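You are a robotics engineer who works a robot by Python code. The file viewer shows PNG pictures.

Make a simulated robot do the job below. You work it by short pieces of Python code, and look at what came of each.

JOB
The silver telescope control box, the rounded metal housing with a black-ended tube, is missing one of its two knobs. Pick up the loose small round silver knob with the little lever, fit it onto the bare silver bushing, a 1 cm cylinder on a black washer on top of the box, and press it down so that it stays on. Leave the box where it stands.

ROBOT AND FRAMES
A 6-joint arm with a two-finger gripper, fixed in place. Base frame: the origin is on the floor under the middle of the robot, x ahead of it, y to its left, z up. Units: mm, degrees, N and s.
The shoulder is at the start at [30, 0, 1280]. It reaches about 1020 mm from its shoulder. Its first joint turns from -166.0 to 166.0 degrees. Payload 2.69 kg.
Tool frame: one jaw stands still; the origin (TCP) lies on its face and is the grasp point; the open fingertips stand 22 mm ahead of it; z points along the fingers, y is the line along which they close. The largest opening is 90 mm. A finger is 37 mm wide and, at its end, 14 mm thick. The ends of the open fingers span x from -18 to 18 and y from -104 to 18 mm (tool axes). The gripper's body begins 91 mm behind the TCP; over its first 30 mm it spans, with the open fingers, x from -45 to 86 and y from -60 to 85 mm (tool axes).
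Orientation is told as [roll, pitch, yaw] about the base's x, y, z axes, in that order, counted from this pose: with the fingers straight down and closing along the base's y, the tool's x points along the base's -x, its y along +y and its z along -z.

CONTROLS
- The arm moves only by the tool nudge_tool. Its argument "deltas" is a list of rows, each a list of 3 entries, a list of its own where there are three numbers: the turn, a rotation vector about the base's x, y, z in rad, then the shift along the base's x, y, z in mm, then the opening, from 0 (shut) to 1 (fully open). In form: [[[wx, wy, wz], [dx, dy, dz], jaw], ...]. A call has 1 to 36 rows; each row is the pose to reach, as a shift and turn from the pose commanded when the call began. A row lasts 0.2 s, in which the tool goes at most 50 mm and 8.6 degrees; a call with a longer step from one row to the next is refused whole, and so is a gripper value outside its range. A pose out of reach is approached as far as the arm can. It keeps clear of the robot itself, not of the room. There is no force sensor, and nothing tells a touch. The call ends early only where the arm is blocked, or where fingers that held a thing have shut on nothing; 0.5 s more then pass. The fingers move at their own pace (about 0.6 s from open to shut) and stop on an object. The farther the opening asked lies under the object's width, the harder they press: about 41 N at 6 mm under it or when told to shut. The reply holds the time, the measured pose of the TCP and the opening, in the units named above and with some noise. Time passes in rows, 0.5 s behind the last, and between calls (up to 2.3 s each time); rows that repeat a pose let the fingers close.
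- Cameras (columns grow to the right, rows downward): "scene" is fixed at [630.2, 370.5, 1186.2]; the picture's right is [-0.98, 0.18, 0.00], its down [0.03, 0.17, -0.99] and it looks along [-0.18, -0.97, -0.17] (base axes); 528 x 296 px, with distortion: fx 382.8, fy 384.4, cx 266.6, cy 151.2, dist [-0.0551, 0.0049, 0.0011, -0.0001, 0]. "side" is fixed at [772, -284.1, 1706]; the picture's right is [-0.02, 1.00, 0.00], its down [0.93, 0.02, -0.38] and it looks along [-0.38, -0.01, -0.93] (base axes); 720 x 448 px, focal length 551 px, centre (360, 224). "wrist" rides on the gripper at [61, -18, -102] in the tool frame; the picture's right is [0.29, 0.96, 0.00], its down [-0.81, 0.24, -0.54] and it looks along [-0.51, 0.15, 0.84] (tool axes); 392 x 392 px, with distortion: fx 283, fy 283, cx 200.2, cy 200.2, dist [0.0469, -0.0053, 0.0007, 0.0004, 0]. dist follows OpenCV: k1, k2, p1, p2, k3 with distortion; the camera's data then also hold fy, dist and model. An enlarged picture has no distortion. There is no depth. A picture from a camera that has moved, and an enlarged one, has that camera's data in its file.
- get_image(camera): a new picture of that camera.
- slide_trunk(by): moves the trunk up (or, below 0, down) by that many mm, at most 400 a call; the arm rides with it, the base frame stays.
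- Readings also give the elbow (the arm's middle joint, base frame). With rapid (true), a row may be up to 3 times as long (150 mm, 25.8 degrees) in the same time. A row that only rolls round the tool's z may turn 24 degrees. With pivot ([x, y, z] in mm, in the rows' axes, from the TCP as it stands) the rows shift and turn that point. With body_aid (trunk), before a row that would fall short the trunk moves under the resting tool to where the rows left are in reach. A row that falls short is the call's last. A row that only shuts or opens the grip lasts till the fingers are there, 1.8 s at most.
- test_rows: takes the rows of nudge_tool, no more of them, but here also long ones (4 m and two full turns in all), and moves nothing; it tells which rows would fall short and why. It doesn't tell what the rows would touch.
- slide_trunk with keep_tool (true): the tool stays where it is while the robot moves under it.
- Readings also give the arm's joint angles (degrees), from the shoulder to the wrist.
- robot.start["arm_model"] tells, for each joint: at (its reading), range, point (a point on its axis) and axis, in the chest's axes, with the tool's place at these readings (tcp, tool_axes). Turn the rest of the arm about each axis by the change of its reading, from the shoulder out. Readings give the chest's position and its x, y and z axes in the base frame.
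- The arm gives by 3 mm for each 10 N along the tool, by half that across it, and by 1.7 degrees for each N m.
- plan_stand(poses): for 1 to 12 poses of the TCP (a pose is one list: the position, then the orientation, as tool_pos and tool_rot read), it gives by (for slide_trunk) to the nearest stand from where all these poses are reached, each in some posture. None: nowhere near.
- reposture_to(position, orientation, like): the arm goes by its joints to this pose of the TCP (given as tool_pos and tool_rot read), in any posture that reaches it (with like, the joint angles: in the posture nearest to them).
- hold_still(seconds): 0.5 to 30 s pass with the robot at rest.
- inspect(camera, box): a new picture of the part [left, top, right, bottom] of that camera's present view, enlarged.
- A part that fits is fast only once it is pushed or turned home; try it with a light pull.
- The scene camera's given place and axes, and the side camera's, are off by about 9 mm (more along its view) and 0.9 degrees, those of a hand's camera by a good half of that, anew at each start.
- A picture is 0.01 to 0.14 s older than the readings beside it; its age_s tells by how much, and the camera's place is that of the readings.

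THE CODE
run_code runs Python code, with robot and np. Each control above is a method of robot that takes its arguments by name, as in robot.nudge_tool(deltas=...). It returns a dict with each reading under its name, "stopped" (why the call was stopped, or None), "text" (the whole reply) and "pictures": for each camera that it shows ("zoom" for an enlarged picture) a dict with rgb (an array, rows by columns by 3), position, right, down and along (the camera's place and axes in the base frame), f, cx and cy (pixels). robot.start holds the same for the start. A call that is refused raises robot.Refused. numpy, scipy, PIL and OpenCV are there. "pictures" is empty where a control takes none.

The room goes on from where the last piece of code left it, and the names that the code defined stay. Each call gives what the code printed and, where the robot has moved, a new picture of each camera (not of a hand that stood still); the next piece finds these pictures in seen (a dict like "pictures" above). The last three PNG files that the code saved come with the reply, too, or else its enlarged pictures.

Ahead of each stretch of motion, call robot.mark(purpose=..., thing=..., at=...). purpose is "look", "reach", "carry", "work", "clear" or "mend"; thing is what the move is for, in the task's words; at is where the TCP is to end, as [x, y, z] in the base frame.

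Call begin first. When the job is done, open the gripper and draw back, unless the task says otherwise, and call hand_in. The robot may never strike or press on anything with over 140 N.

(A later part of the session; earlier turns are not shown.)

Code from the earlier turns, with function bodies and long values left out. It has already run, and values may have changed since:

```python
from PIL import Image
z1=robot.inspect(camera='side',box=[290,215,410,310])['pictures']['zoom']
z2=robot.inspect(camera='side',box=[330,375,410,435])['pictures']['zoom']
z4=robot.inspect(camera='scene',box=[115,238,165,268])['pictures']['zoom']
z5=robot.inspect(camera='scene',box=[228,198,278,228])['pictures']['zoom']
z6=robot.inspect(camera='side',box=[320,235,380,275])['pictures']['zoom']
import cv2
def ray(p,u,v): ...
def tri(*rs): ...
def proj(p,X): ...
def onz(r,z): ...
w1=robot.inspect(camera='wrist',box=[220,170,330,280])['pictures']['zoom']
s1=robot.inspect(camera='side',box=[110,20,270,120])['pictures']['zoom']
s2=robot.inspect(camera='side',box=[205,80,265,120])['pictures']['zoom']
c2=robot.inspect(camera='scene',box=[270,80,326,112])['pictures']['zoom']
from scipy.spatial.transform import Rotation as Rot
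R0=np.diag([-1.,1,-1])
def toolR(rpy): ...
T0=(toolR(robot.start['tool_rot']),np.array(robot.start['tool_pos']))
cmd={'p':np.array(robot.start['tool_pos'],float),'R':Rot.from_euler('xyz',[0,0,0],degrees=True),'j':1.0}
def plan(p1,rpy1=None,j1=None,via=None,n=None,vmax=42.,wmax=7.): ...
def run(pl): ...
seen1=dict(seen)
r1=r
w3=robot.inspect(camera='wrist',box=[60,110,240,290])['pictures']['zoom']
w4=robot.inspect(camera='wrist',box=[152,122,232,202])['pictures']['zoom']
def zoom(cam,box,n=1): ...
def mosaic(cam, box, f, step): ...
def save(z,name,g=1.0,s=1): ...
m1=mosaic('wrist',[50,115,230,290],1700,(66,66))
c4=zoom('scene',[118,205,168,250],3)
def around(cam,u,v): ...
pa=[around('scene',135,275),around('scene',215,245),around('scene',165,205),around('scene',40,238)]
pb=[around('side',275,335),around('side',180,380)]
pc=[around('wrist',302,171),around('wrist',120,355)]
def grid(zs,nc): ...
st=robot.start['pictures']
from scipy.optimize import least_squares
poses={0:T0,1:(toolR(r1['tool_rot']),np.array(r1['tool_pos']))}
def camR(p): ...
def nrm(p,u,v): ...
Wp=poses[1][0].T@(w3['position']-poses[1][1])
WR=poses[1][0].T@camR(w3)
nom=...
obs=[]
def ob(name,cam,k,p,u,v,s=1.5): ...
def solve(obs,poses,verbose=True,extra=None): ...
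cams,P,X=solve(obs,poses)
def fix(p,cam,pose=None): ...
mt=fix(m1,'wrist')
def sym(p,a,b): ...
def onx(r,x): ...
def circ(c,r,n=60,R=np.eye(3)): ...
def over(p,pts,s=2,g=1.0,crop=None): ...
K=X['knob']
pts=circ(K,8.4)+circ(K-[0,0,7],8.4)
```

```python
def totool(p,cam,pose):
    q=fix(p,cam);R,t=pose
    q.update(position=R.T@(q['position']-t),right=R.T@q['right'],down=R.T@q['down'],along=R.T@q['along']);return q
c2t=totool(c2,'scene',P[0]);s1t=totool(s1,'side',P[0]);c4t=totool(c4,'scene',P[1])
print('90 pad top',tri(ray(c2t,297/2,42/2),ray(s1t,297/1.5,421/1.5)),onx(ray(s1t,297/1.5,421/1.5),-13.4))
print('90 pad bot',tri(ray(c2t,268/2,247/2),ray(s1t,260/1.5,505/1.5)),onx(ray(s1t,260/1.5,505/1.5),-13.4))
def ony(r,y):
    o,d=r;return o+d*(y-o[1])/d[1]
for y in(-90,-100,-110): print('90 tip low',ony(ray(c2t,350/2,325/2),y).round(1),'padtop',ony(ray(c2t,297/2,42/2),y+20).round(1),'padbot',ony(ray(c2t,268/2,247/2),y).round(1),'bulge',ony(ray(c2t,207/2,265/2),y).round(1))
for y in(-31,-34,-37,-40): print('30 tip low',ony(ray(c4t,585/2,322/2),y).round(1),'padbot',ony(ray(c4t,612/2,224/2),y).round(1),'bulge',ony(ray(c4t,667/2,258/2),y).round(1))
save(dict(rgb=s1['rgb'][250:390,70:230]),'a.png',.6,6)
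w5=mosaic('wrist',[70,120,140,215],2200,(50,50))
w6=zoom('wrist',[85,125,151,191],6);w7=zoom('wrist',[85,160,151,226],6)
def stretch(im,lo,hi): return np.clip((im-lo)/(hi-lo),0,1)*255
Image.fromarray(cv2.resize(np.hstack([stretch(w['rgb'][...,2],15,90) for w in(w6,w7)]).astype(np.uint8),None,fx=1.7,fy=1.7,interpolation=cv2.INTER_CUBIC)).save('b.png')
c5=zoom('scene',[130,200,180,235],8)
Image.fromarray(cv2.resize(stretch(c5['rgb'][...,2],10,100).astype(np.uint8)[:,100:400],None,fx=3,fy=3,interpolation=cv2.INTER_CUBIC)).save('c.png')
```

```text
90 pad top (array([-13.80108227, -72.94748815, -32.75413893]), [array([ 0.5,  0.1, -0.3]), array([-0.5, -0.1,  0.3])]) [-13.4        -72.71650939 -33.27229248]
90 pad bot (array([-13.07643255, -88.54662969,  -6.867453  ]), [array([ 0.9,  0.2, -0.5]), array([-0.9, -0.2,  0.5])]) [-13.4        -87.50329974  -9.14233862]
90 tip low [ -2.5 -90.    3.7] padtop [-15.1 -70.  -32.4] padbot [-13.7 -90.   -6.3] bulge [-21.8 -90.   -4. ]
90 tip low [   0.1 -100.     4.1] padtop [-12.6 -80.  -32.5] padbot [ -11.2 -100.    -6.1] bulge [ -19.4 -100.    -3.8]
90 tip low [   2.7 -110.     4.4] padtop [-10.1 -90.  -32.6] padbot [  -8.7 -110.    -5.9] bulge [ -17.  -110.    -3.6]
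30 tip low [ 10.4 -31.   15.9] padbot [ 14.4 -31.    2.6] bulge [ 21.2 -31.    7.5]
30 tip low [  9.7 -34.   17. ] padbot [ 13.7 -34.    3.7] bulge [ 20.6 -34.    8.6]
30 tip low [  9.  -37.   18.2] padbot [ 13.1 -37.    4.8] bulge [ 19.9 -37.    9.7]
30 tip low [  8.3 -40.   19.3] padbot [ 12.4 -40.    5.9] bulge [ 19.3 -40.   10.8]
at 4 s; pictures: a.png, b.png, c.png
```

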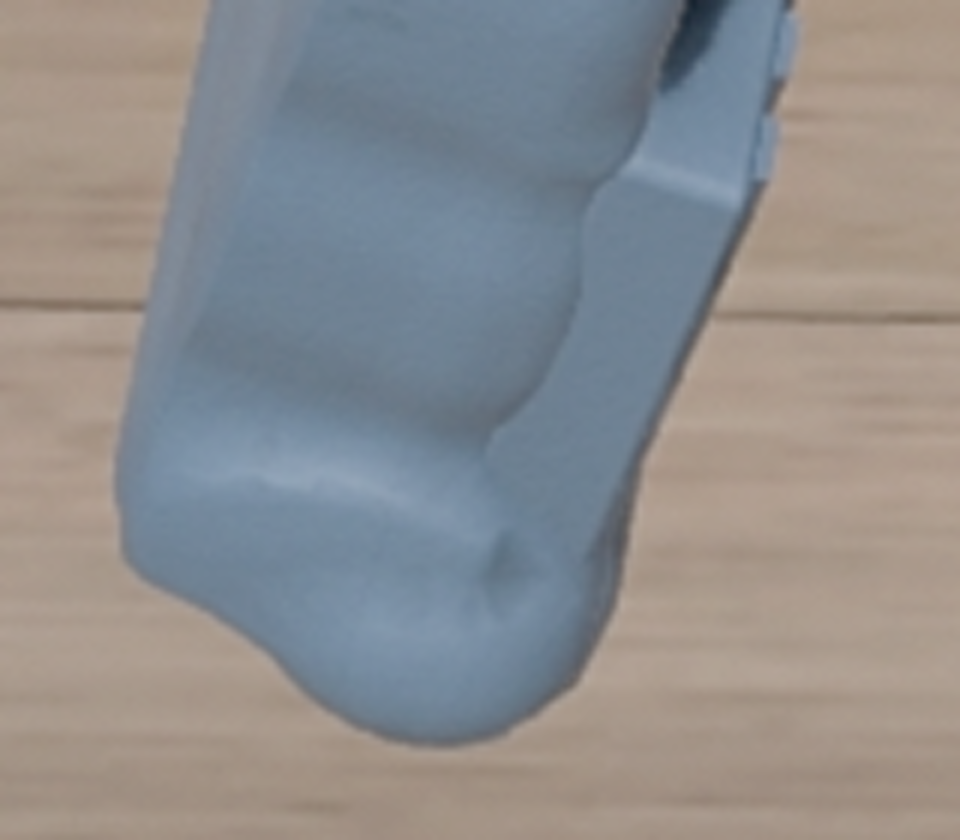

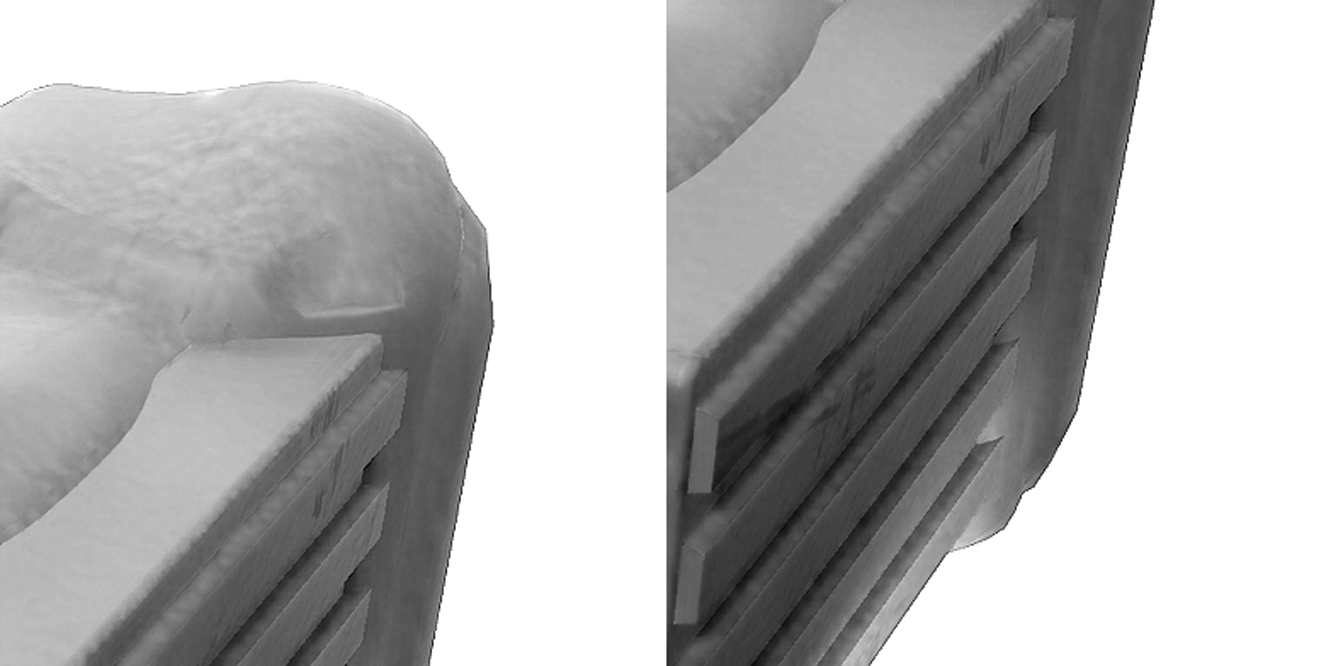

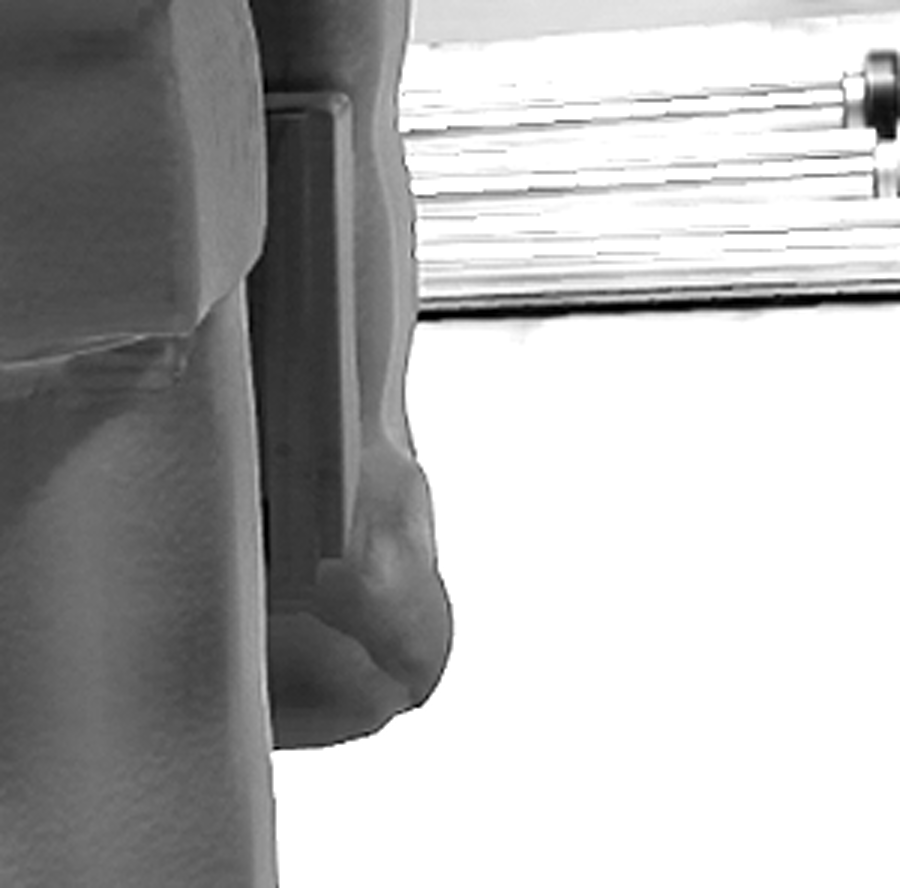

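```python
# refine pad corner positions with wrist (mirrored too) + scene
c5t=totool(c5,'scene',P[1])
def mir(r): return r[0]*[-1,1,1],r[1]*[-1,1,1]
cc=lambda u,v:(100+u/3,v/3)
A30=tri(ray(mt,236,515),mir(ray(mt,202,846)),ray(c5t,*cc(332,112)))
B30=tri(ray(mt,433,260),ray(c5t,*cc(343,558)))
sa=lambda u,v:(70+u/6,250+v/6)
A90=tri(ray(c2t,310/2,49/2),ray(s1t,*sa(768,182)))
B90=tri(ray(c2t,268/2,247/2),ray(s1t,*sa(588,550)))
for a in (A30,B30,A90,B90): print(a)
def mask(p):
    im=np.asarray(p['rgb'],float);return cv2.GaussianBlur(((im[...,2]-im[...,0])/(im.sum(2)+20)),(0,0),.7)>0.045
views=[(mt,30),(c5t,30),(c2t,90),(s1t,90)]
Image.fromarray(np.hstack([cv2.resize(mask(p).astype(np.uint8)*255,(400,300)) for p,_ in views])).save('a.png')
a30,b30,a90,b90=[q[0][1:] for q in (A30,B30,A90,B90)]
an=lambda d:np.arctan2(d[1],d[0])
phi=an(b90-a90)-an(b30-a30);R2=lambda a:np.array([[np.cos(a),-np.sin(a)],[np.sin(a),np.cos(a)]])
t2=(a90+b90)/2-R2(phi)@(a30+b30)/2;hinge=np.linalg.solve(np.eye(2)-R2(phi),t2)
print(np.degrees(phi),hinge,np.linalg.norm(b90-a90),np.linalg.norm(b30-a30))
ys=np.arange(-70,-25,.2);zs=np.arange(-15,28,.2)
Y,Z=np.meshgrid(ys,zs)
def projN(p,Q):
    q=Q-p['position'];z=q@p['along'];return p['cx']+p['f']*(q@p['right'])/z,p['cy']+p['f']*(q@p['down'])/z
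ims=[]
for x in (0,6,10,13,16,18):
    ok=np.ones(Y.shape,bool)
    for p,o in views:
        M=mask(p);yz=np.stack([Y,Z],-1)
        if o==90: yz=yz@R2(phi).T+t2
        for sx in (x,-x):
            u,v=projN(p,np.concatenate([np.full(Y.shape+(1,),sx),yz],-1))
            ins=(u>=0)&(v>=0)&(u<M.shape[1])&(v<M.shape[0])
            ok&=~ins|M[np.clip(v.astype(int),0,M.shape[0]-1),np.clip(u.astype(int),0,M.shape[1]-1)]
    im=np.repeat((ok*200).astype(np.uint8)[...,None],3,2);im[::25,:,0]=255;im[:,::25,0]=255;im[75,:,1]=255
    ims.append(cv2.resize(im,None,fx=1.6,fy=1.6))
Image.fromarray(np.vstack([np.hstack(ims[:3]),np.hstack(ims[3:])])).save('b.png')
def to30(r):
    o,d=r;return np.r_[o[0],R2(-phi)@(o[1:]-t2)],np.r_[d[0],R2(-phi)@d[1:]]
print('shoulder',tri(ray(mt,232,112),mir(to30(ray(s1t,*sa(128,560))))))
```

```text
(array([ 12.6710276 , -36.80539217, -26.27183723]), [array([ 0.4, -0.2,  0.2]), array([ 0.6, -0.1, -0.6]), array([-0.9,  0.3,  0.4])])
(array([ 13.66686595, -33.90653263,   3.61525106]), [array([-0.1,  0. , -0. ]), array([ 0.1, -0. ,  0. ])])
(array([-12.36638713, -73.47837941, -31.65832571]), [array([ 0.2,  0. , -0.1]), array([-0.2, -0. ,  0.1])])
(array([-13.43974921, -89.87921171,  -6.46903387]), [array([ 0.2,  0.1, -0.1]), array([-0.2, -0.1,  0.1])])
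38.60828664294475 [-47.47554028 -81.31928077] 30.058072515130903 30.027344755504163
shoulder (array([ 16.15141905, -49.95205537,  12.50717327]), [array([-0., -0., -0.]), array([0., 0., 0.])])
at 4 s; pictures: a.png, b.png
```

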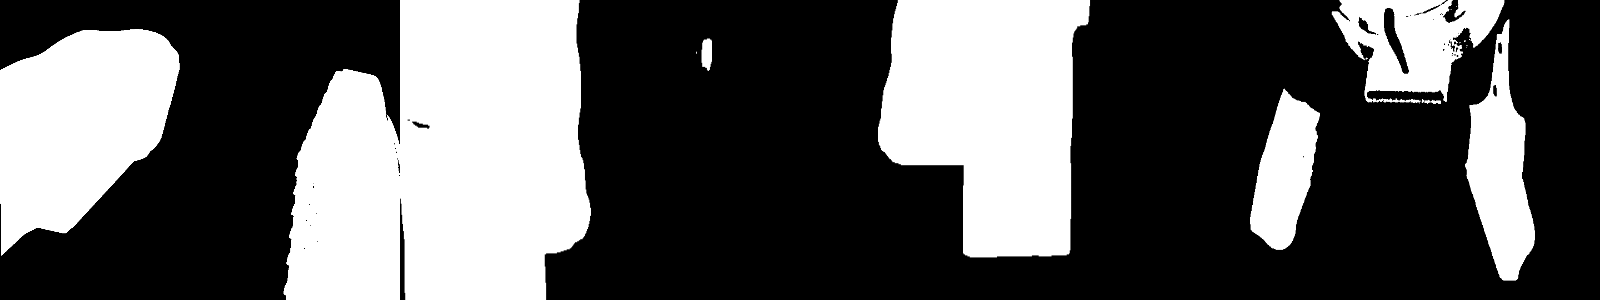

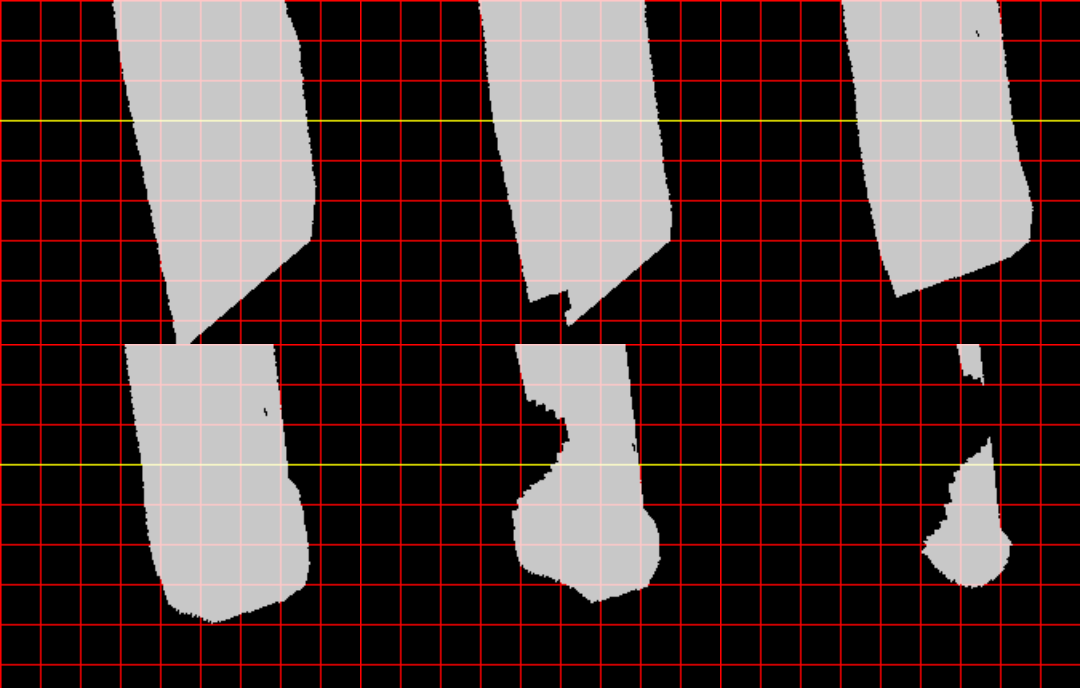

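```python
for p in (seen1['wrist'],w3,m1,w6,w7,pc[0]): print(p['position'],p['right'],p['along'])
print(r1['pictures'].keys(), [ (k,v['position']) for k,v in r1['pictures'].items()])
zz=fix(z2,'side')
for uv in ((207,190),(207,222),(209,315),(210,440)): print(onz(ray(zz,*uv),904).round(1))
rpy=[14,0,-3];Rg=toolR(rpy);yh=Rot.from_euler('z',-3,degrees=True).apply([0,1,0])
tip=np.r_[X['knob'][:2],899.8+11]+12.6*yh
tgt=tip-Rg@[0,0,22];print(tgt)
off=np.array([0.4,0.2,1.5])
pl=plan(tgt+off,rpy,21.5/90,n=5);print(robot.test_rows(deltas=pl[0])['text'])
```

```text
[ 661.6 -262.  1058.9] [-0.1869  0.9824  0.0017] [ 0.527   0.1017 -0.8438]
[ 661.6 -262.  1058.9] [-0.1869  0.9824  0.0017] [ 0.527   0.1017 -0.8438]
[ 661.6 -262.  1058.9] [-0.1869  0.9824  0.0017] [ 0.527   0.1017 -0.8438]
[ 661.6 -262.  1058.9] [-0.1869  0.9824  0.0017] [ 0.527   0.1017 -0.8438]
[ 661.6 -262.  1058.9] [-0.1869  0.9824  0.0017] [ 0.527   0.1017 -0.8438]
[ 661.6 -262.  1058.9] [-0.1869  0.9824  0.0017] [ 0.527   0.1017 -0.8438]
dict_keys([]) []
[ 720.1 -299.8  904. ]
[ 725.7 -299.6  904. ]
[ 741.9 -298.8  904. ]
[ 763.2 -298.   904. ]
[ 722.09010263 -255.90827107  932.14650598]
every row is in reach
at 4 s; pictures: scene, wrist, side
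```

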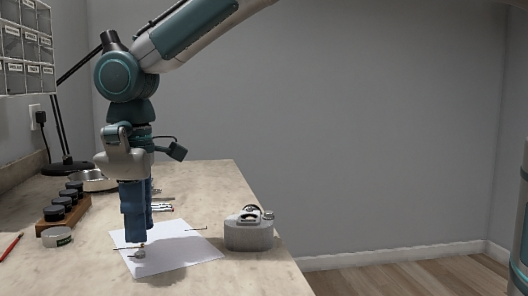

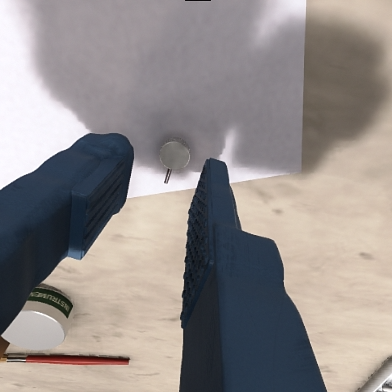

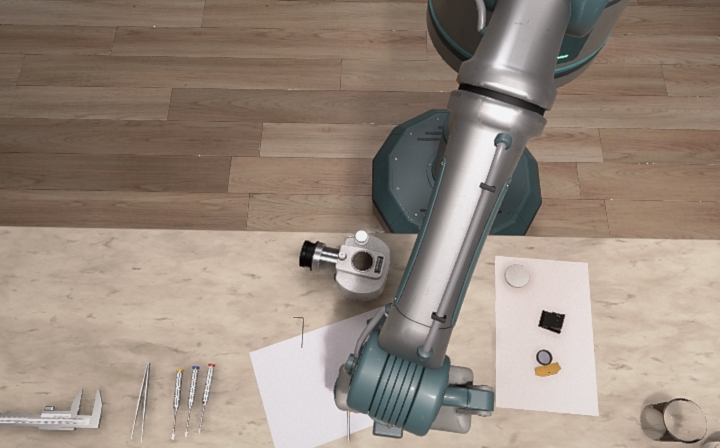

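```python
robot.mark(purpose='reach',thing='loose small round silver knob',at=[float(a) for a in tgt])
r2=run(pl)
m2=mosaic('wrist',[95,115,215,235],1700,(66,66))
w8=zoom('wrist',[150,135,240,225],2)
c6=zoom('scene',[108,228,172,266],4)
print(w8['position'])
save(m2,'a.png',.6);save(w8,'b.png',.7,2);save(c6,'c.png',.55,2)
```

```text
t: 6.4
tool_pos: [722.3, -254.8, 935.2]
tool_rot: [14.0, 0.2, -2.8]
opening: 21.9
joint angles: [24.4, 79.0, 0.0, 40.3, 14.1, 66.4, -27.9]
elbow: [400.9, -169.4, 1319.9]
joints allow a turn about the tool's z of: [200.0, -140.0]
trunk travel left (down, up): [-349.0, 191.0]
chest position: [5.7, -3.1, 1279.8]
chest axes: [[1.0, 0.0, -0.0041], [0.0, 1.0, 0.0017], [0.0041, -0.0017, 1.0]]
stopped None cmd [ 722.49 -255.71  933.65]
[ 657.9 -294.7 1030.4]
at 6 s; pictures: scene, wrist, side, a.png, b.png, c.png
```

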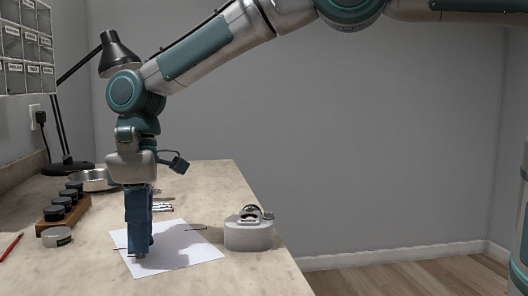

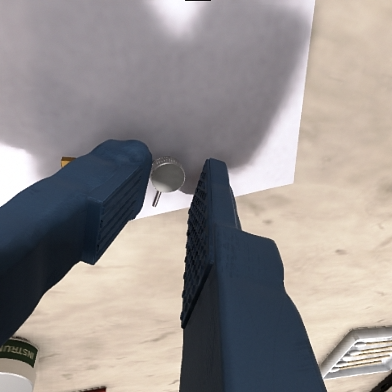

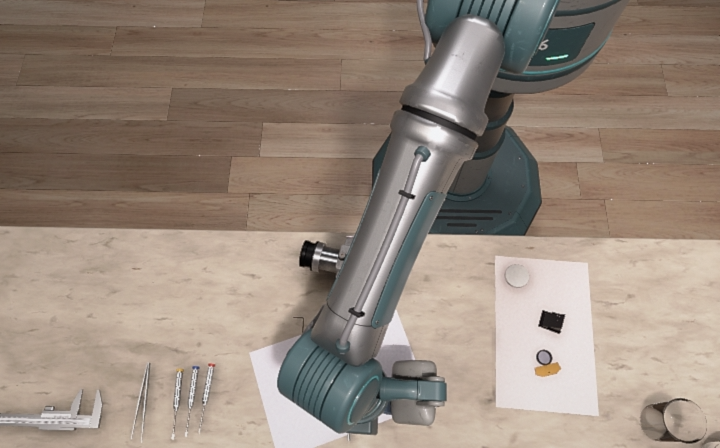

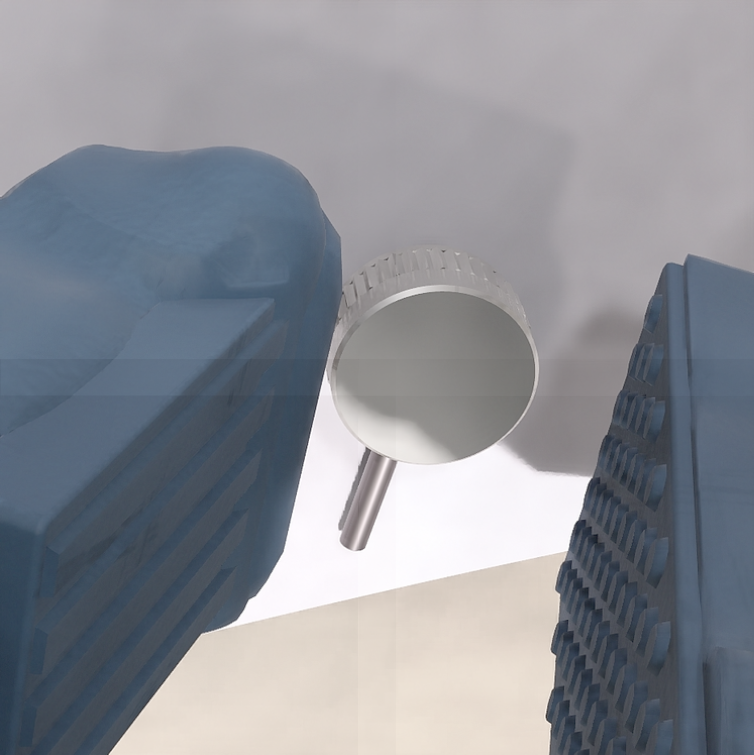

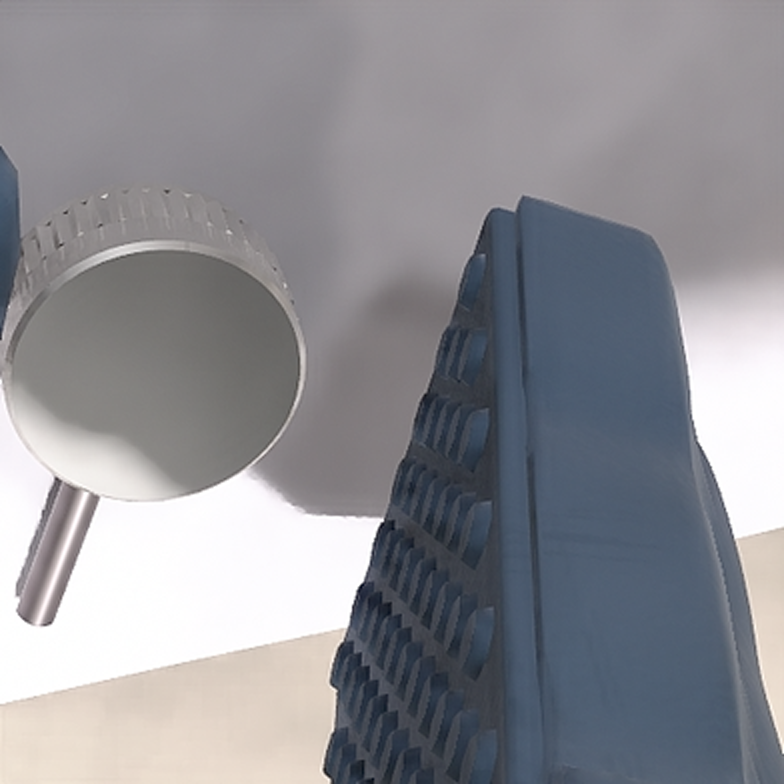

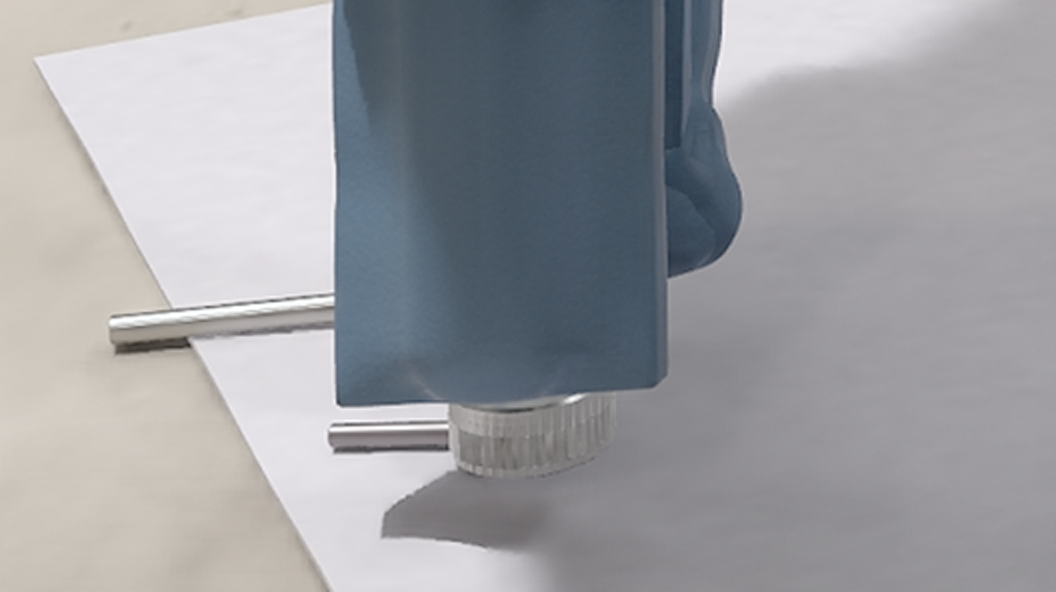

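```python
poses[2]=(toolR(r2['tool_rot']),np.array(r2['tool_pos']))
print(poses[2][0].T@(w8['position']-poses[2][1]),(poses[2][0].T@camR(w8)).T.round(4).tolist())
def fitcirc(p,c,r,axis=(0,0,1),free='xy',sign=0,arcs=None,w=4):
    pass
pw=around('wrist',294,183)
ob('knob','wrist',2,m2,435,376,2);ob('lever','wrist',2,m2,352,543,4)
ob('f-1','scene',2,c6,337/2,406/2,2);ob('f+1','scene',2,c6,657/2,387/2,2);ob('f+0','scene',2,c6,668/2,372/2,4)
g=pw['rgb'].mean(2).astype(np.float32)
cn=cv2.goodFeaturesToTrack(g,1,0.1,10,blockSize=7)[0,0];print(cn)
ob('pA','wrist',2,pw,cn[0]+1.5,cn[1]+1.5,2)
cams,P,X=solve(obs,poses)
print('knob in tool',P[2][0].T@(X['knob']-P[2][1]),'wrist',cams['wrist'][1])
print('tip',P[2][1]+P[2][0]@[0,0,22])
m2t=fix(m2,'wrist')
rd=sym(m2t,(341,290),(283,550));print(rd, P[2][1]+P[2][0]@np.r_[0,rd[0][1:]])
c6t=totool(c6,'scene',P[2])
print('padbot',tri(ray(m2t,274,298),ray(c6t,682/2,147/2)))
for y in (-23,-26,-29,-32):
    q=ony(ray(c6t,668/2,277/2),y);print(q.round(1),(P[2][1]+P[2][0]@q).round(1))
K=X['knob'];pts=circ(K,8.1)+circ(K-[0,0,7],8.5)
Image.fromarray(over(fix(m2,'wrist',P[2]),pts,1,.7)).save('a.png')
save(pw,'b.png')
```

```text
[  62.70593944  -18.7429056  -102.56255968] [[0.2882, 0.9576, 0.0003], [-0.8082, 0.2435, -0.5362], [-0.5135, 0.1543, 0.8441]]
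[191. 195.]
cost 28.41080430449564 dof 59
[[ 1.4 15.5 -0.8 -4.8  2.6  6.2]
 [-7.6  2.2  1.5 -1.5  3.6  5. ]
 [ 2.  -5.2 -1.1  2.3 -6.9  1. ]] [[2.3 2.7 1.9 2.1 1.9 1.1]
 [5.3 5.1 1.8 3.7 4.1 1.5]
 [2.4 2.5 3.3 0.7 0.5 1.1]] [ 0.04 -0.49 -0.19 -0.09]
[[-0.11  0.18 -0.35  0.01 -0.06 -0.02]
 [ 0.02 -0.47  0.2   0.39  0.05  0.39]
 [-0.19  0.19  0.17 -0.42  0.02 -0.35]]
bush [ 527.68 -315.1   960.35] [0.33 0.76 0.58]
hex [ 649.96 -370.51  900.46] [0.47 0.85 0.8 ]
jar [ 879.81 -348.38  922.28] [1.37 2.17 1.39]
k2 [ 497.41 -288.58  956.5 ] [0.41 0.86 0.61]
knob [ 722.   -263.41  907.5 ] [0.34 0.68 0.57]
lever [ 743.54 -266.32  901.37] [0.38 0.72 0.59]
pA [ 721.56 -186.77  900.38] [0.39 0.74 0.57]
pB [ 580.88 -238.89  900.38] [0.55 1.19 0.58]
pC [ 658.1  -445.11  900.38] [0.55 0.91 0.58]
red [ 676.47 -495.72  903.77] [0.68 1.03 1.08]
yel [ 684.51 -539.45  904.19] [0.76 1.11 1.16]
[('f+0', 'wrist', 1, [0.5, -1.6])]
knob in tool [ -0.64126095 -14.96392658  24.45051064] wrist [ 66.04771017 -17.70020854 -98.2404144 ]
tip [ 722.06127061 -249.46383633  913.50119164]
(array([ 11.45, -23.13,  10.87]), array([ 0.4,  0.1, -0.4, -0.1])) [ 720.85673415 -274.56946712  918.709857  ]
padbot (array([ 13.85218689, -26.76146411,   2.07753896]), [array([-0.2,  0. , -0.1]), array([ 0.2, -0. ,  0.1])])
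[ 12.6 -23.   15.6] [ 708.3 -272.7  914.2]
[ 12.1 -26.   16.1] [ 708.7 -275.5  913. ]
[ 11.6 -29.   16.6] [ 709.  -278.3  911.8]
[ 11.2 -32.   17. ] [ 709.3 -281.1  910.6]
at 6 s; pictures: a.png, b.png
```

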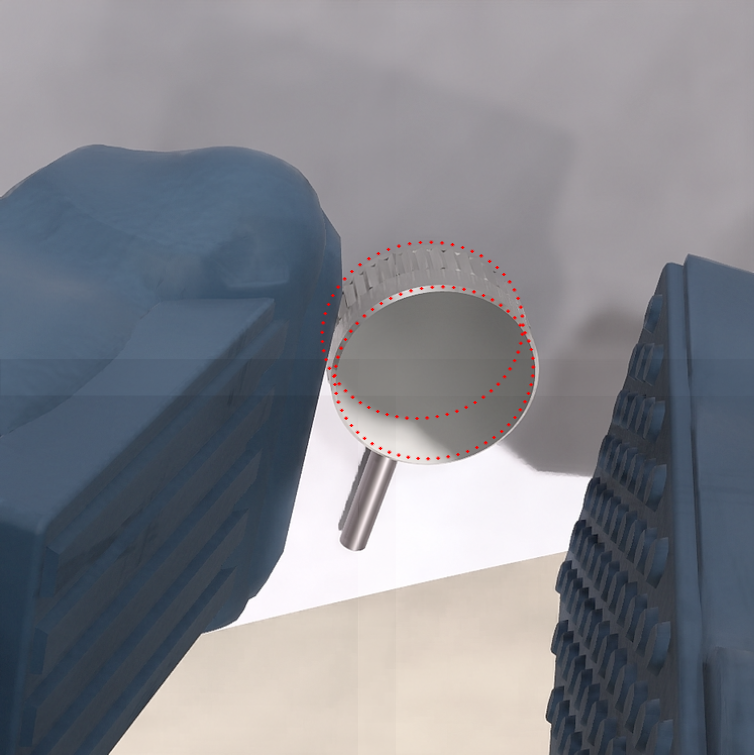

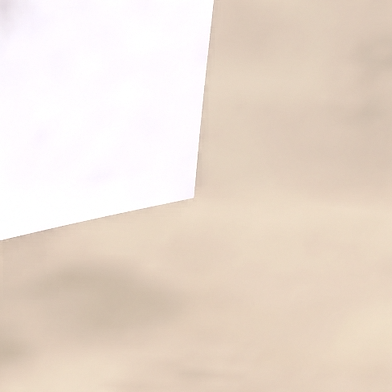

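```python
Wp0=np.array([61.3,-18.4,-102.3])
WR0=Rot.from_matrix([poses[k][0].T@camR(p) for k,p in((0,st['wrist']),(1,w3),(2,w8))]).mean().as_matrix()
def cpose(p):
    R=camR(p)@WR0.T;return R,np.array(p['position'])-R@Wp0
def rpyof(R): return Rot.from_matrix(R@R0.T).as_euler('xyz',degrees=True)
posesC={k:cpose(p) for k,p in((0,st['wrist']),(1,w3),(2,w8))}
for k in posesC: print(posesC[k][1].round(2),rpyof(posesC[k][0]).round(2))
obs=[o for o in obs if not(o[0]=='pA' and o[2]==2)];ob('pA','wrist',2,pw,194.5,198,1.5)
cams,P,X=solve(obs,posesC)
print('knob in tool',P[2][0].T@(X['knob']-P[2][1]),'wrist',cams['wrist'][1])
print('tip',P[2][1]+P[2][0]@[0,0,22])
m2t=fix(m2,'wrist')
rd=sym(m2t,(341,290),(283,550));print(rd, P[2][1]+P[2][0]@np.r_[0,rd[0][1:]])
c6t=totool(c6,'scene',P[2])
print('padbot',tri(ray(m2t,274,298),ray(c6t,682/2,147/2)))
for y in (-23,-26,-29,-32):
    q=ony(ray(c6t,668/2,277/2),y);print(q.round(1),(P[2][1]+P[2][0]@q).round(1))
```

```text
[ 395.12 -447.97 1156.89] [0.11 0.04 0.03]
[ 724.44 -249.87  956.6 ] [ 0.11  0.03 -5.96]
[ 720.82 -255.12  935.34] [13.98  0.22 -2.77]
cost 33.762765346539794 dof 59
[[ 1.7 14.5 -0.3 -4.2  2.9  7.9]
 [-7.   1.6  1.2 -1.5  4.2  6. ]
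 [ 3.7 -5.4 -1.7  2.3 -6.6  0.2]] [[2.3 2.7 1.9 2.1 1.9 1.1]
 [5.3 5.1 1.8 3.7 4.1 1.5]
 [2.4 2.5 3.3 0.7 0.5 1.1]] [ 0.01 -0.53 -0.26 -0.07]
[[-0.01 -0.01 -0.35  0.02 -0.05  0.03]
 [ 0.09  0.32  0.51 -0.6   0.05  0.18]
 [-0.35 -0.27 -0.24  0.56  0.02 -0.2 ]]
bush [ 527.76 -315.51  960.37] [0.33 0.76 0.57]
hex [ 649.89 -370.79  900.68] [0.47 0.85 0.8 ]
jar [ 879.45 -348.84  922.52] [1.37 2.17 1.39]
k2 [ 497.5  -289.02  956.52] [0.41 0.86 0.6 ]
knob [ 721.75 -263.82  907.64] [0.34 0.68 0.57]
lever [ 743.26 -266.74  901.59] [0.38 0.72 0.59]
pA [ 721.16 -186.87  900.8 ] [0.38 0.74 0.57]
pB [ 580.87 -239.03  900.79] [0.55 1.19 0.58]
pC [ 658.09 -445.24  900.8 ] [0.54 0.91 0.58]
red [ 676.45 -495.82  904.03] [0.68 1.03 1.07]
yel [ 684.51 -539.48  904.48] [0.76 1.11 1.16]
[]
knob in tool [ -0.896045   -15.06843599  24.58933225] wrist [ 66.16314273 -17.8119562  -99.01004946]
tip [ 721.55674368 -249.7965042   913.79314706]
(array([ 11.49, -23.35,  10.66]), array([ 0.4,  0.1, -0.5, -0.1])) [ 720.34307328 -275.16390308  919.16345228]
padbot (array([ 13.61948996, -27.02557868,   2.2442443 ]), [array([-0.2,  0. , -0.1]), array([ 0.2, -0. ,  0.1])])
[ 12.3 -23.   15.7] [ 708.1 -273.   914.4]
[ 11.9 -26.   16.2] [ 708.4 -275.8  913.2]
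[ 11.4 -29.   16.7] [ 708.7 -278.6  912. ]
[ 10.9 -32.   17.1] [ 709.1 -281.5  910.8]
at 6 s; pictures: none, as the robot has not moved
```

```python
def avgpose(r,p):
    a=(toolR(r['tool_rot']),np.array(r['tool_pos']));b=cpose(p)
    return Rot.from_matrix([a[0],b[0]]).mean().as_matrix(),(a[1]+b[1])/2
poses={0:avgpose(robot.start,st['wrist']),1:avgpose(r1,w3),2:avgpose(r2,w8)}
def about(pt,d,rpy):
    Rn=Rot.from_euler('xyz',rpy,degrees=True).as_matrix()@R0
    return cmd['p']+cmd['R'].as_matrix()@R0@np.array(pt,float)+np.array(d,float)-Rn@np.array(pt,float)
rpy=[15.5,0,-3]
tgt=about([0,0,22],[0,-1.2,-10.3],rpy)
robot.mark(purpose='reach',thing='loose small round silver knob',at=[float(a) for a in tgt])
r3=run(plan(tgt,rpy,n=4))
m3=mosaic('wrist',[105,125,225,245],1700,(66,66))
c7=zoom('scene',[108,228,172,266],4);pw3=around('wrist',297,195)
save(m3,'a.png',.6);save(pw3,'b.png',1);save(c7,'c.png',.55,2)
poses[3]=avgpose(r3,m3);print(poses[3][1],poses[2][1])
```

```text
t: 7.5
tool_pos: [722.7, -256.7, 924.5]
tool_rot: [15.6, 0.2, -2.9]
opening: 21.9
joint angles: [24.9, 81.6, 0.0, 36.7, 15.4, 68.3, -28.6]
elbow: [400.6, -174.2, 1299.9]
joints allow a turn about the tool's z of: [200.0, -140.0]
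trunk travel left (down, up): [-349.0, 191.0]
chest position: [5.5, -2.7, 1278.6]
chest axes: [[1.0, 0.0, -0.0041], [0.0, 1.0, 0.0018], [0.0041, -0.0018, 1.0]]
stopped None cmd [ 722.46 -257.46  923.2 ]
[ 722.60446649 -256.72695157  924.02206168] [ 721.55837489 -254.95973309  935.26999911]
at 8 s; pictures: scene, wrist, side, a.png, b.png, c.png
```

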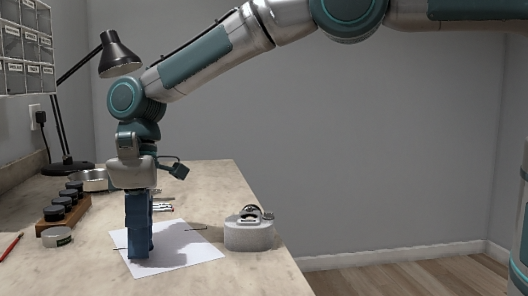

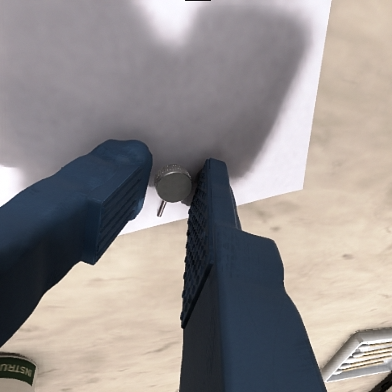

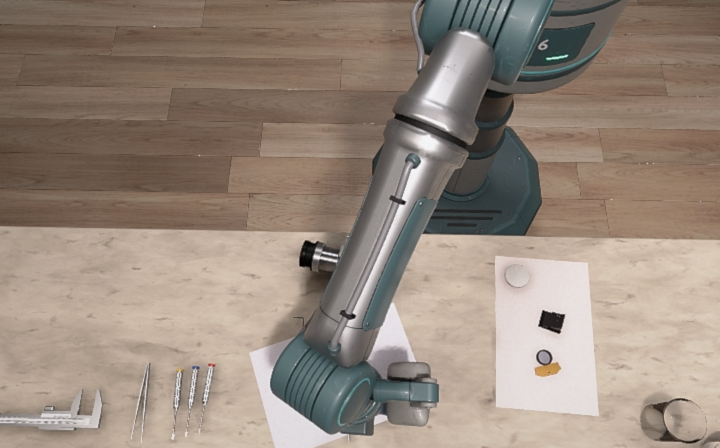

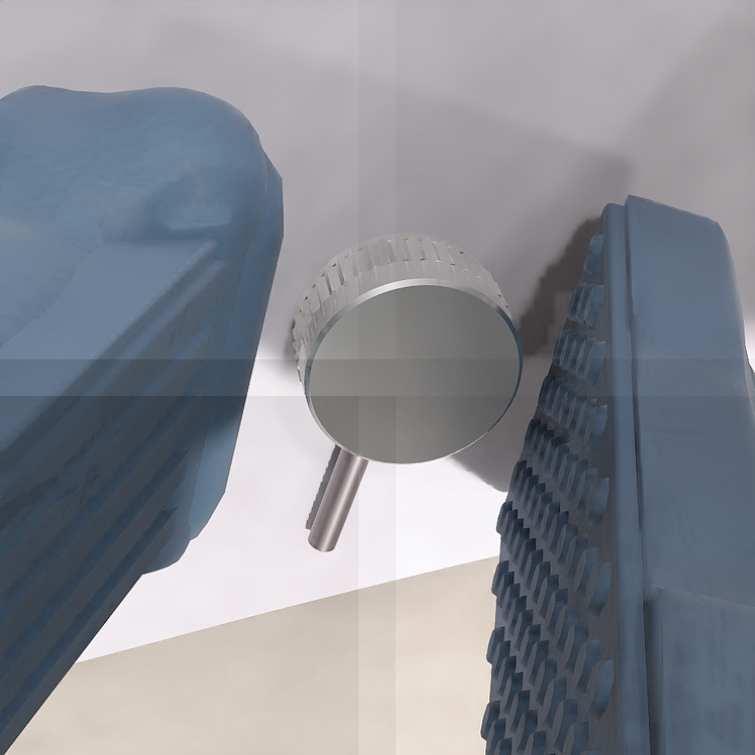

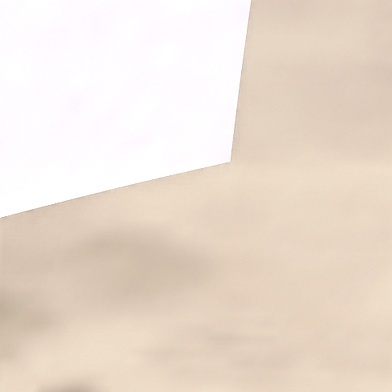

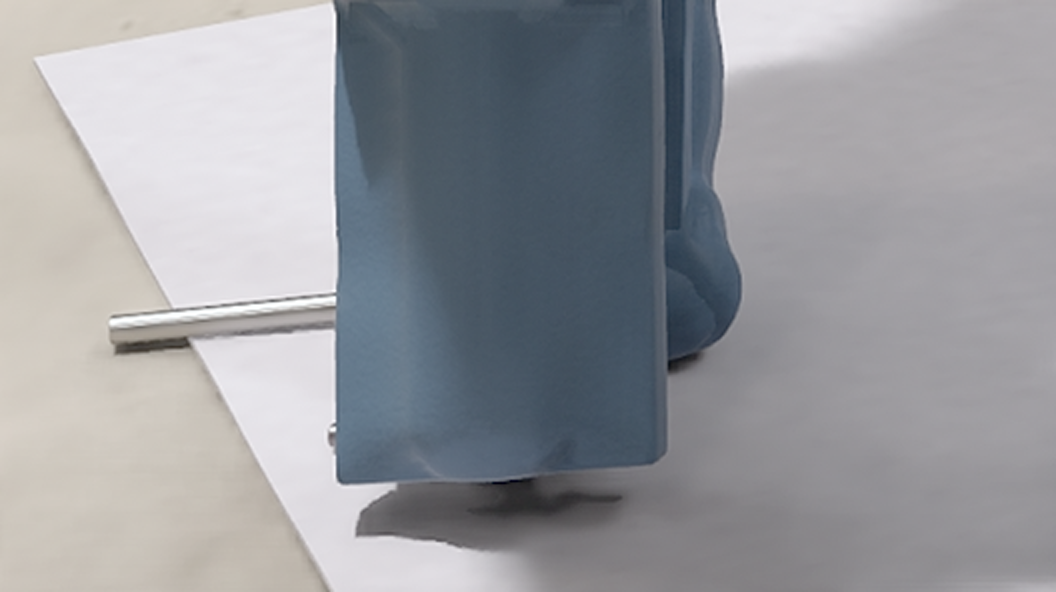

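```python
import inspect as _i
ob('knob','wrist',3,m3,414,372.5,2);ob('lever','wrist',3,m3,321,544,4);ob('pA','wrist',3,pw3,230.5,162,1.5)
ob('f-1','scene',3,c7,338/2,484/2,2);ob('f+1','scene',3,c7,657/2,464/2,2)
cams,P,X=solve(obs,poses)
print('knob in tool',P[3][0].T@(X['knob']-P[3][1]),'wrist',cams['wrist'][1])
for k in (2,3):print('tip',P[k][1]+P[k][0]@[0,0,22])
```

```text
cost 34.57268493593472 dof 69
[[ 1.7 15.2 -1.1 -4.6  3.1  6.1]
 [-7.   1.8  1.7 -1.2  4.3  5.1]
 [ 4.5 -5.5 -1.2  2.5 -6.4  0.1]] [[2.3 2.7 1.9 2.1 1.9 1. ]
 [5.3 5.  1.8 3.7 4.1 1.5]
 [2.3 2.4 3.3 0.7 0.5 1.1]] [ 0.06 -0.28 -0.05 -0.08]
[[-0.06  0.   -0.36  0.   -0.07  0.01]
 [ 0.12 -0.03  0.18 -0.11  0.09  0.12]
 [-0.45 -0.   -0.1   0.07  0.01 -0.65]
 [ 0.12  0.    0.25  0.02 -0.03  0.53]]
bush [ 527.71 -315.11  960.07] [0.31 0.74 0.56]
hex [ 649.98 -370.56  900.14] [0.44 0.83 0.78]
jar [ 880.11 -348.87  921.84] [1.34 2.17 1.37]
k2 [ 497.41 -288.55  956.25] [0.39 0.84 0.59]
knob [ 722.01 -263.46  907.02] [0.29 0.66 0.52]
lever [ 743.59 -266.39  900.98] [0.33 0.69 0.55]
pA [ 721.49 -186.3   900.21] [0.34 0.7  0.53]
pB [ 580.88 -238.71  900.2 ] [0.53 1.18 0.54]
pC [ 658.14 -445.15  900.2 ] [0.53 0.89 0.54]
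red [ 676.51 -495.83  903.46] [0.67 1.01 1.06]
yel [ 684.55 -539.58  903.88] [0.74 1.09 1.14]
[('f+0', 'wrist', 1, [0.5, -1.7])]
knob in tool [  0.21592704 -11.17738516  15.09174488] wrist [ 66.12535529 -17.55352736 -99.26640731]
tip [ 721.80409668 -249.6417353   913.26771714]
tip [ 722.84143832 -250.86709618  903.35543082]
at 8 s; pictures: none, as the robot has not moved
```

```python
def rows_run(rs):
    # rs: list of (shift, opening mm)
    rows=[[[0.,0.,0.],[float(a) for a in d],float(j/90)] for d,j in rs]
    return run((rows,{'p':cmd['p']+np.array(rs[-1][0],float),'R':cmd['R'],'j':rs[-1][1]/90}))
robot.mark(purpose='reach',thing='loose small round silver knob',at=[float(a) for a in cmd['p']+[0,0,-3.2]])
r4=rows_run([([0,0,-.6],18.3),([0,0,-2.0],18.3),([0,0,-3.1],18.3),([0,0,-3.2],13.8),([0,0,-3.2],13.8)])
m4=mosaic('wrist',[105,125,225,245],1700,(66,66))
c8=zoom('scene',[108,228,172,266],4)
save(m4,'a.png',.6);save(c8,'c.png',.55,2)
poses[4]=avgpose(r4,m4);print(poses[4][1])
```

```text
t: 9.1
tool_pos: [723.3, -256.0, 922.7]
tool_rot: [15.5, -0.3, -2.9]
opening: 14.9
joint angles: [24.9, 81.5, 0.0, 37.2, 15.6, 67.6, -28.9]
elbow: [400.6, -174.2, 1299.9]
joints allow a turn about the tool's z of: [200.0, -140.0]
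trunk travel left (down, up): [-349.0, 191.0]
chest position: [5.3, -2.6, 1278.6]
chest axes: [[1.0, 0.0, -0.004], [0.0, 1.0, 0.0017], [0.004, -0.0017, 1.0]]
stopped None cmd [ 722.46 -257.46  920.  ]
[ 722.73318719 -256.37345779  922.67756929]
at 9 s; pictures: scene, wrist, side, a.png, c.png
```

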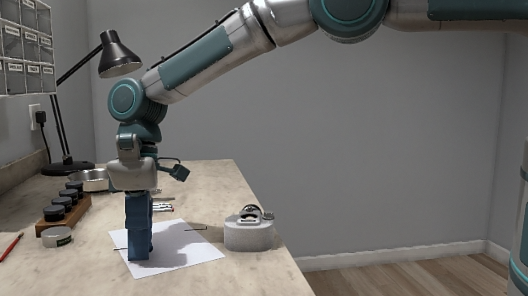

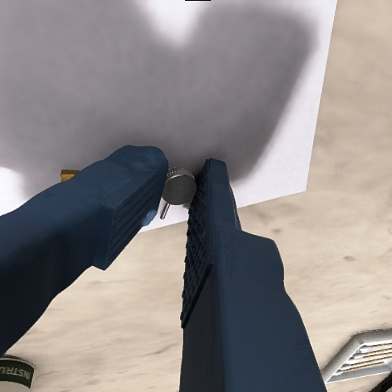

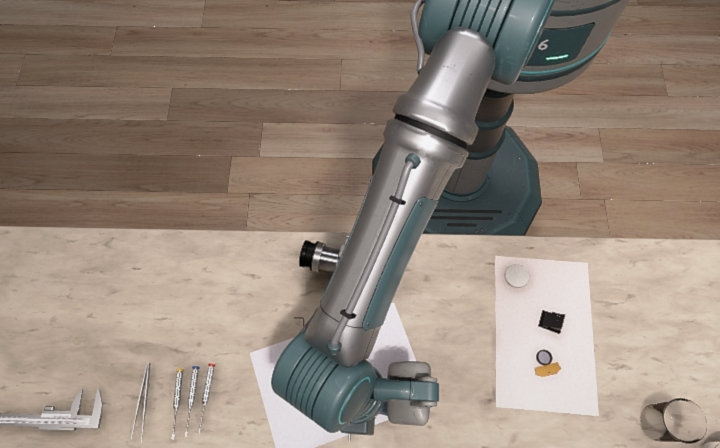

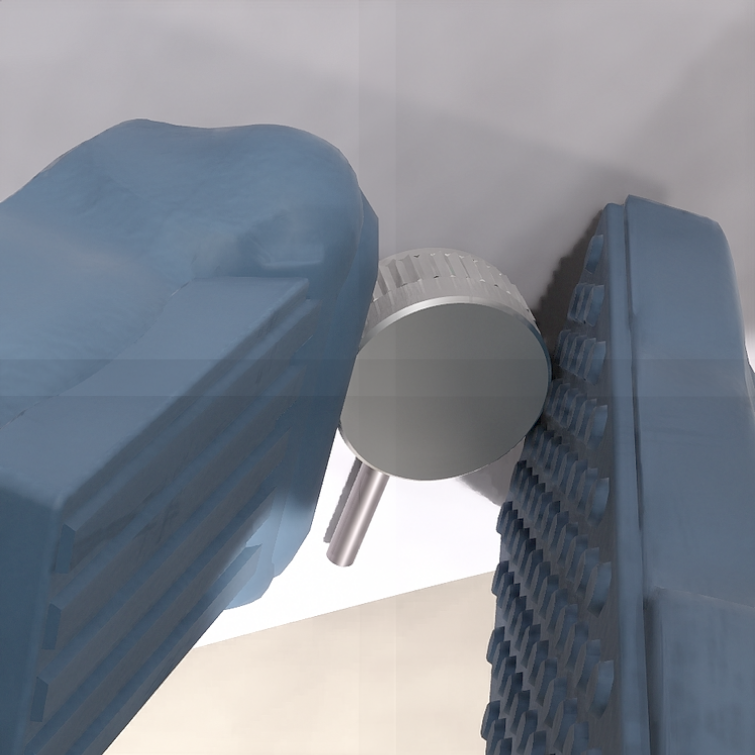

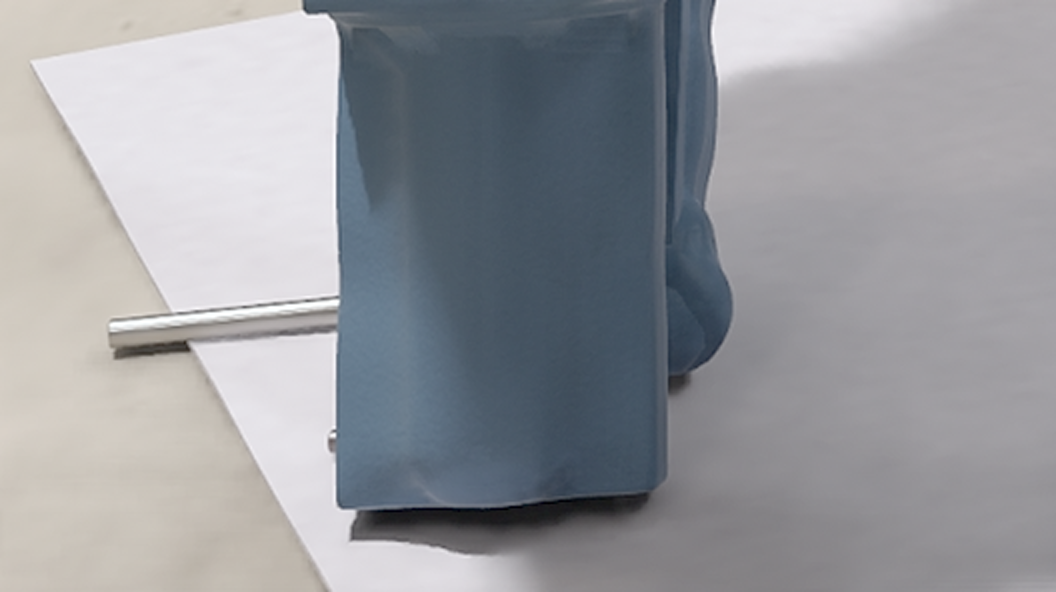

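```python
robot.mark(purpose='carry',thing='loose small round silver knob',at=[float(a) for a in cmd['p']+[0,0,10]])
r5=run(plan(cmd['p']+[0,0,10],n=3))
m5=mosaic('wrist',[105,125,225,245],1700,(66,66))
c9=zoom('scene',[108,228,172,266],4)
save(m5,'a.png',.6);save(c9,'c.png',.55,2)
poses[5]=avgpose(r5,m5);print(poses[5][1])
```

```text
t: 10.2
tool_pos: [720.0, -256.8, 931.4]
tool_rot: [15.5, -0.3, -2.9]
opening: 14.9
joint angles: [25.0, 79.8, 0.0, 39.5, 15.7, 67.0, -29.1]
elbow: [396.7, -173.4, 1313.7]
joints allow a turn about the tool's z of: [200.0, -140.0]
trunk travel left (down, up): [-349.0, 191.0]
chest position: [5.6, -2.6, 1278.6]
chest axes: [[1.0, 0.0, -0.0042], [0.0, 1.0, 0.0017], [0.0042, -0.0017, 1.0]]
stopped None cmd [ 722.46 -257.46  930.  ]
[ 719.97612075 -256.05937771  931.23594528]
at 10 s; pictures: scene, wrist, side, a.png, c.png
```

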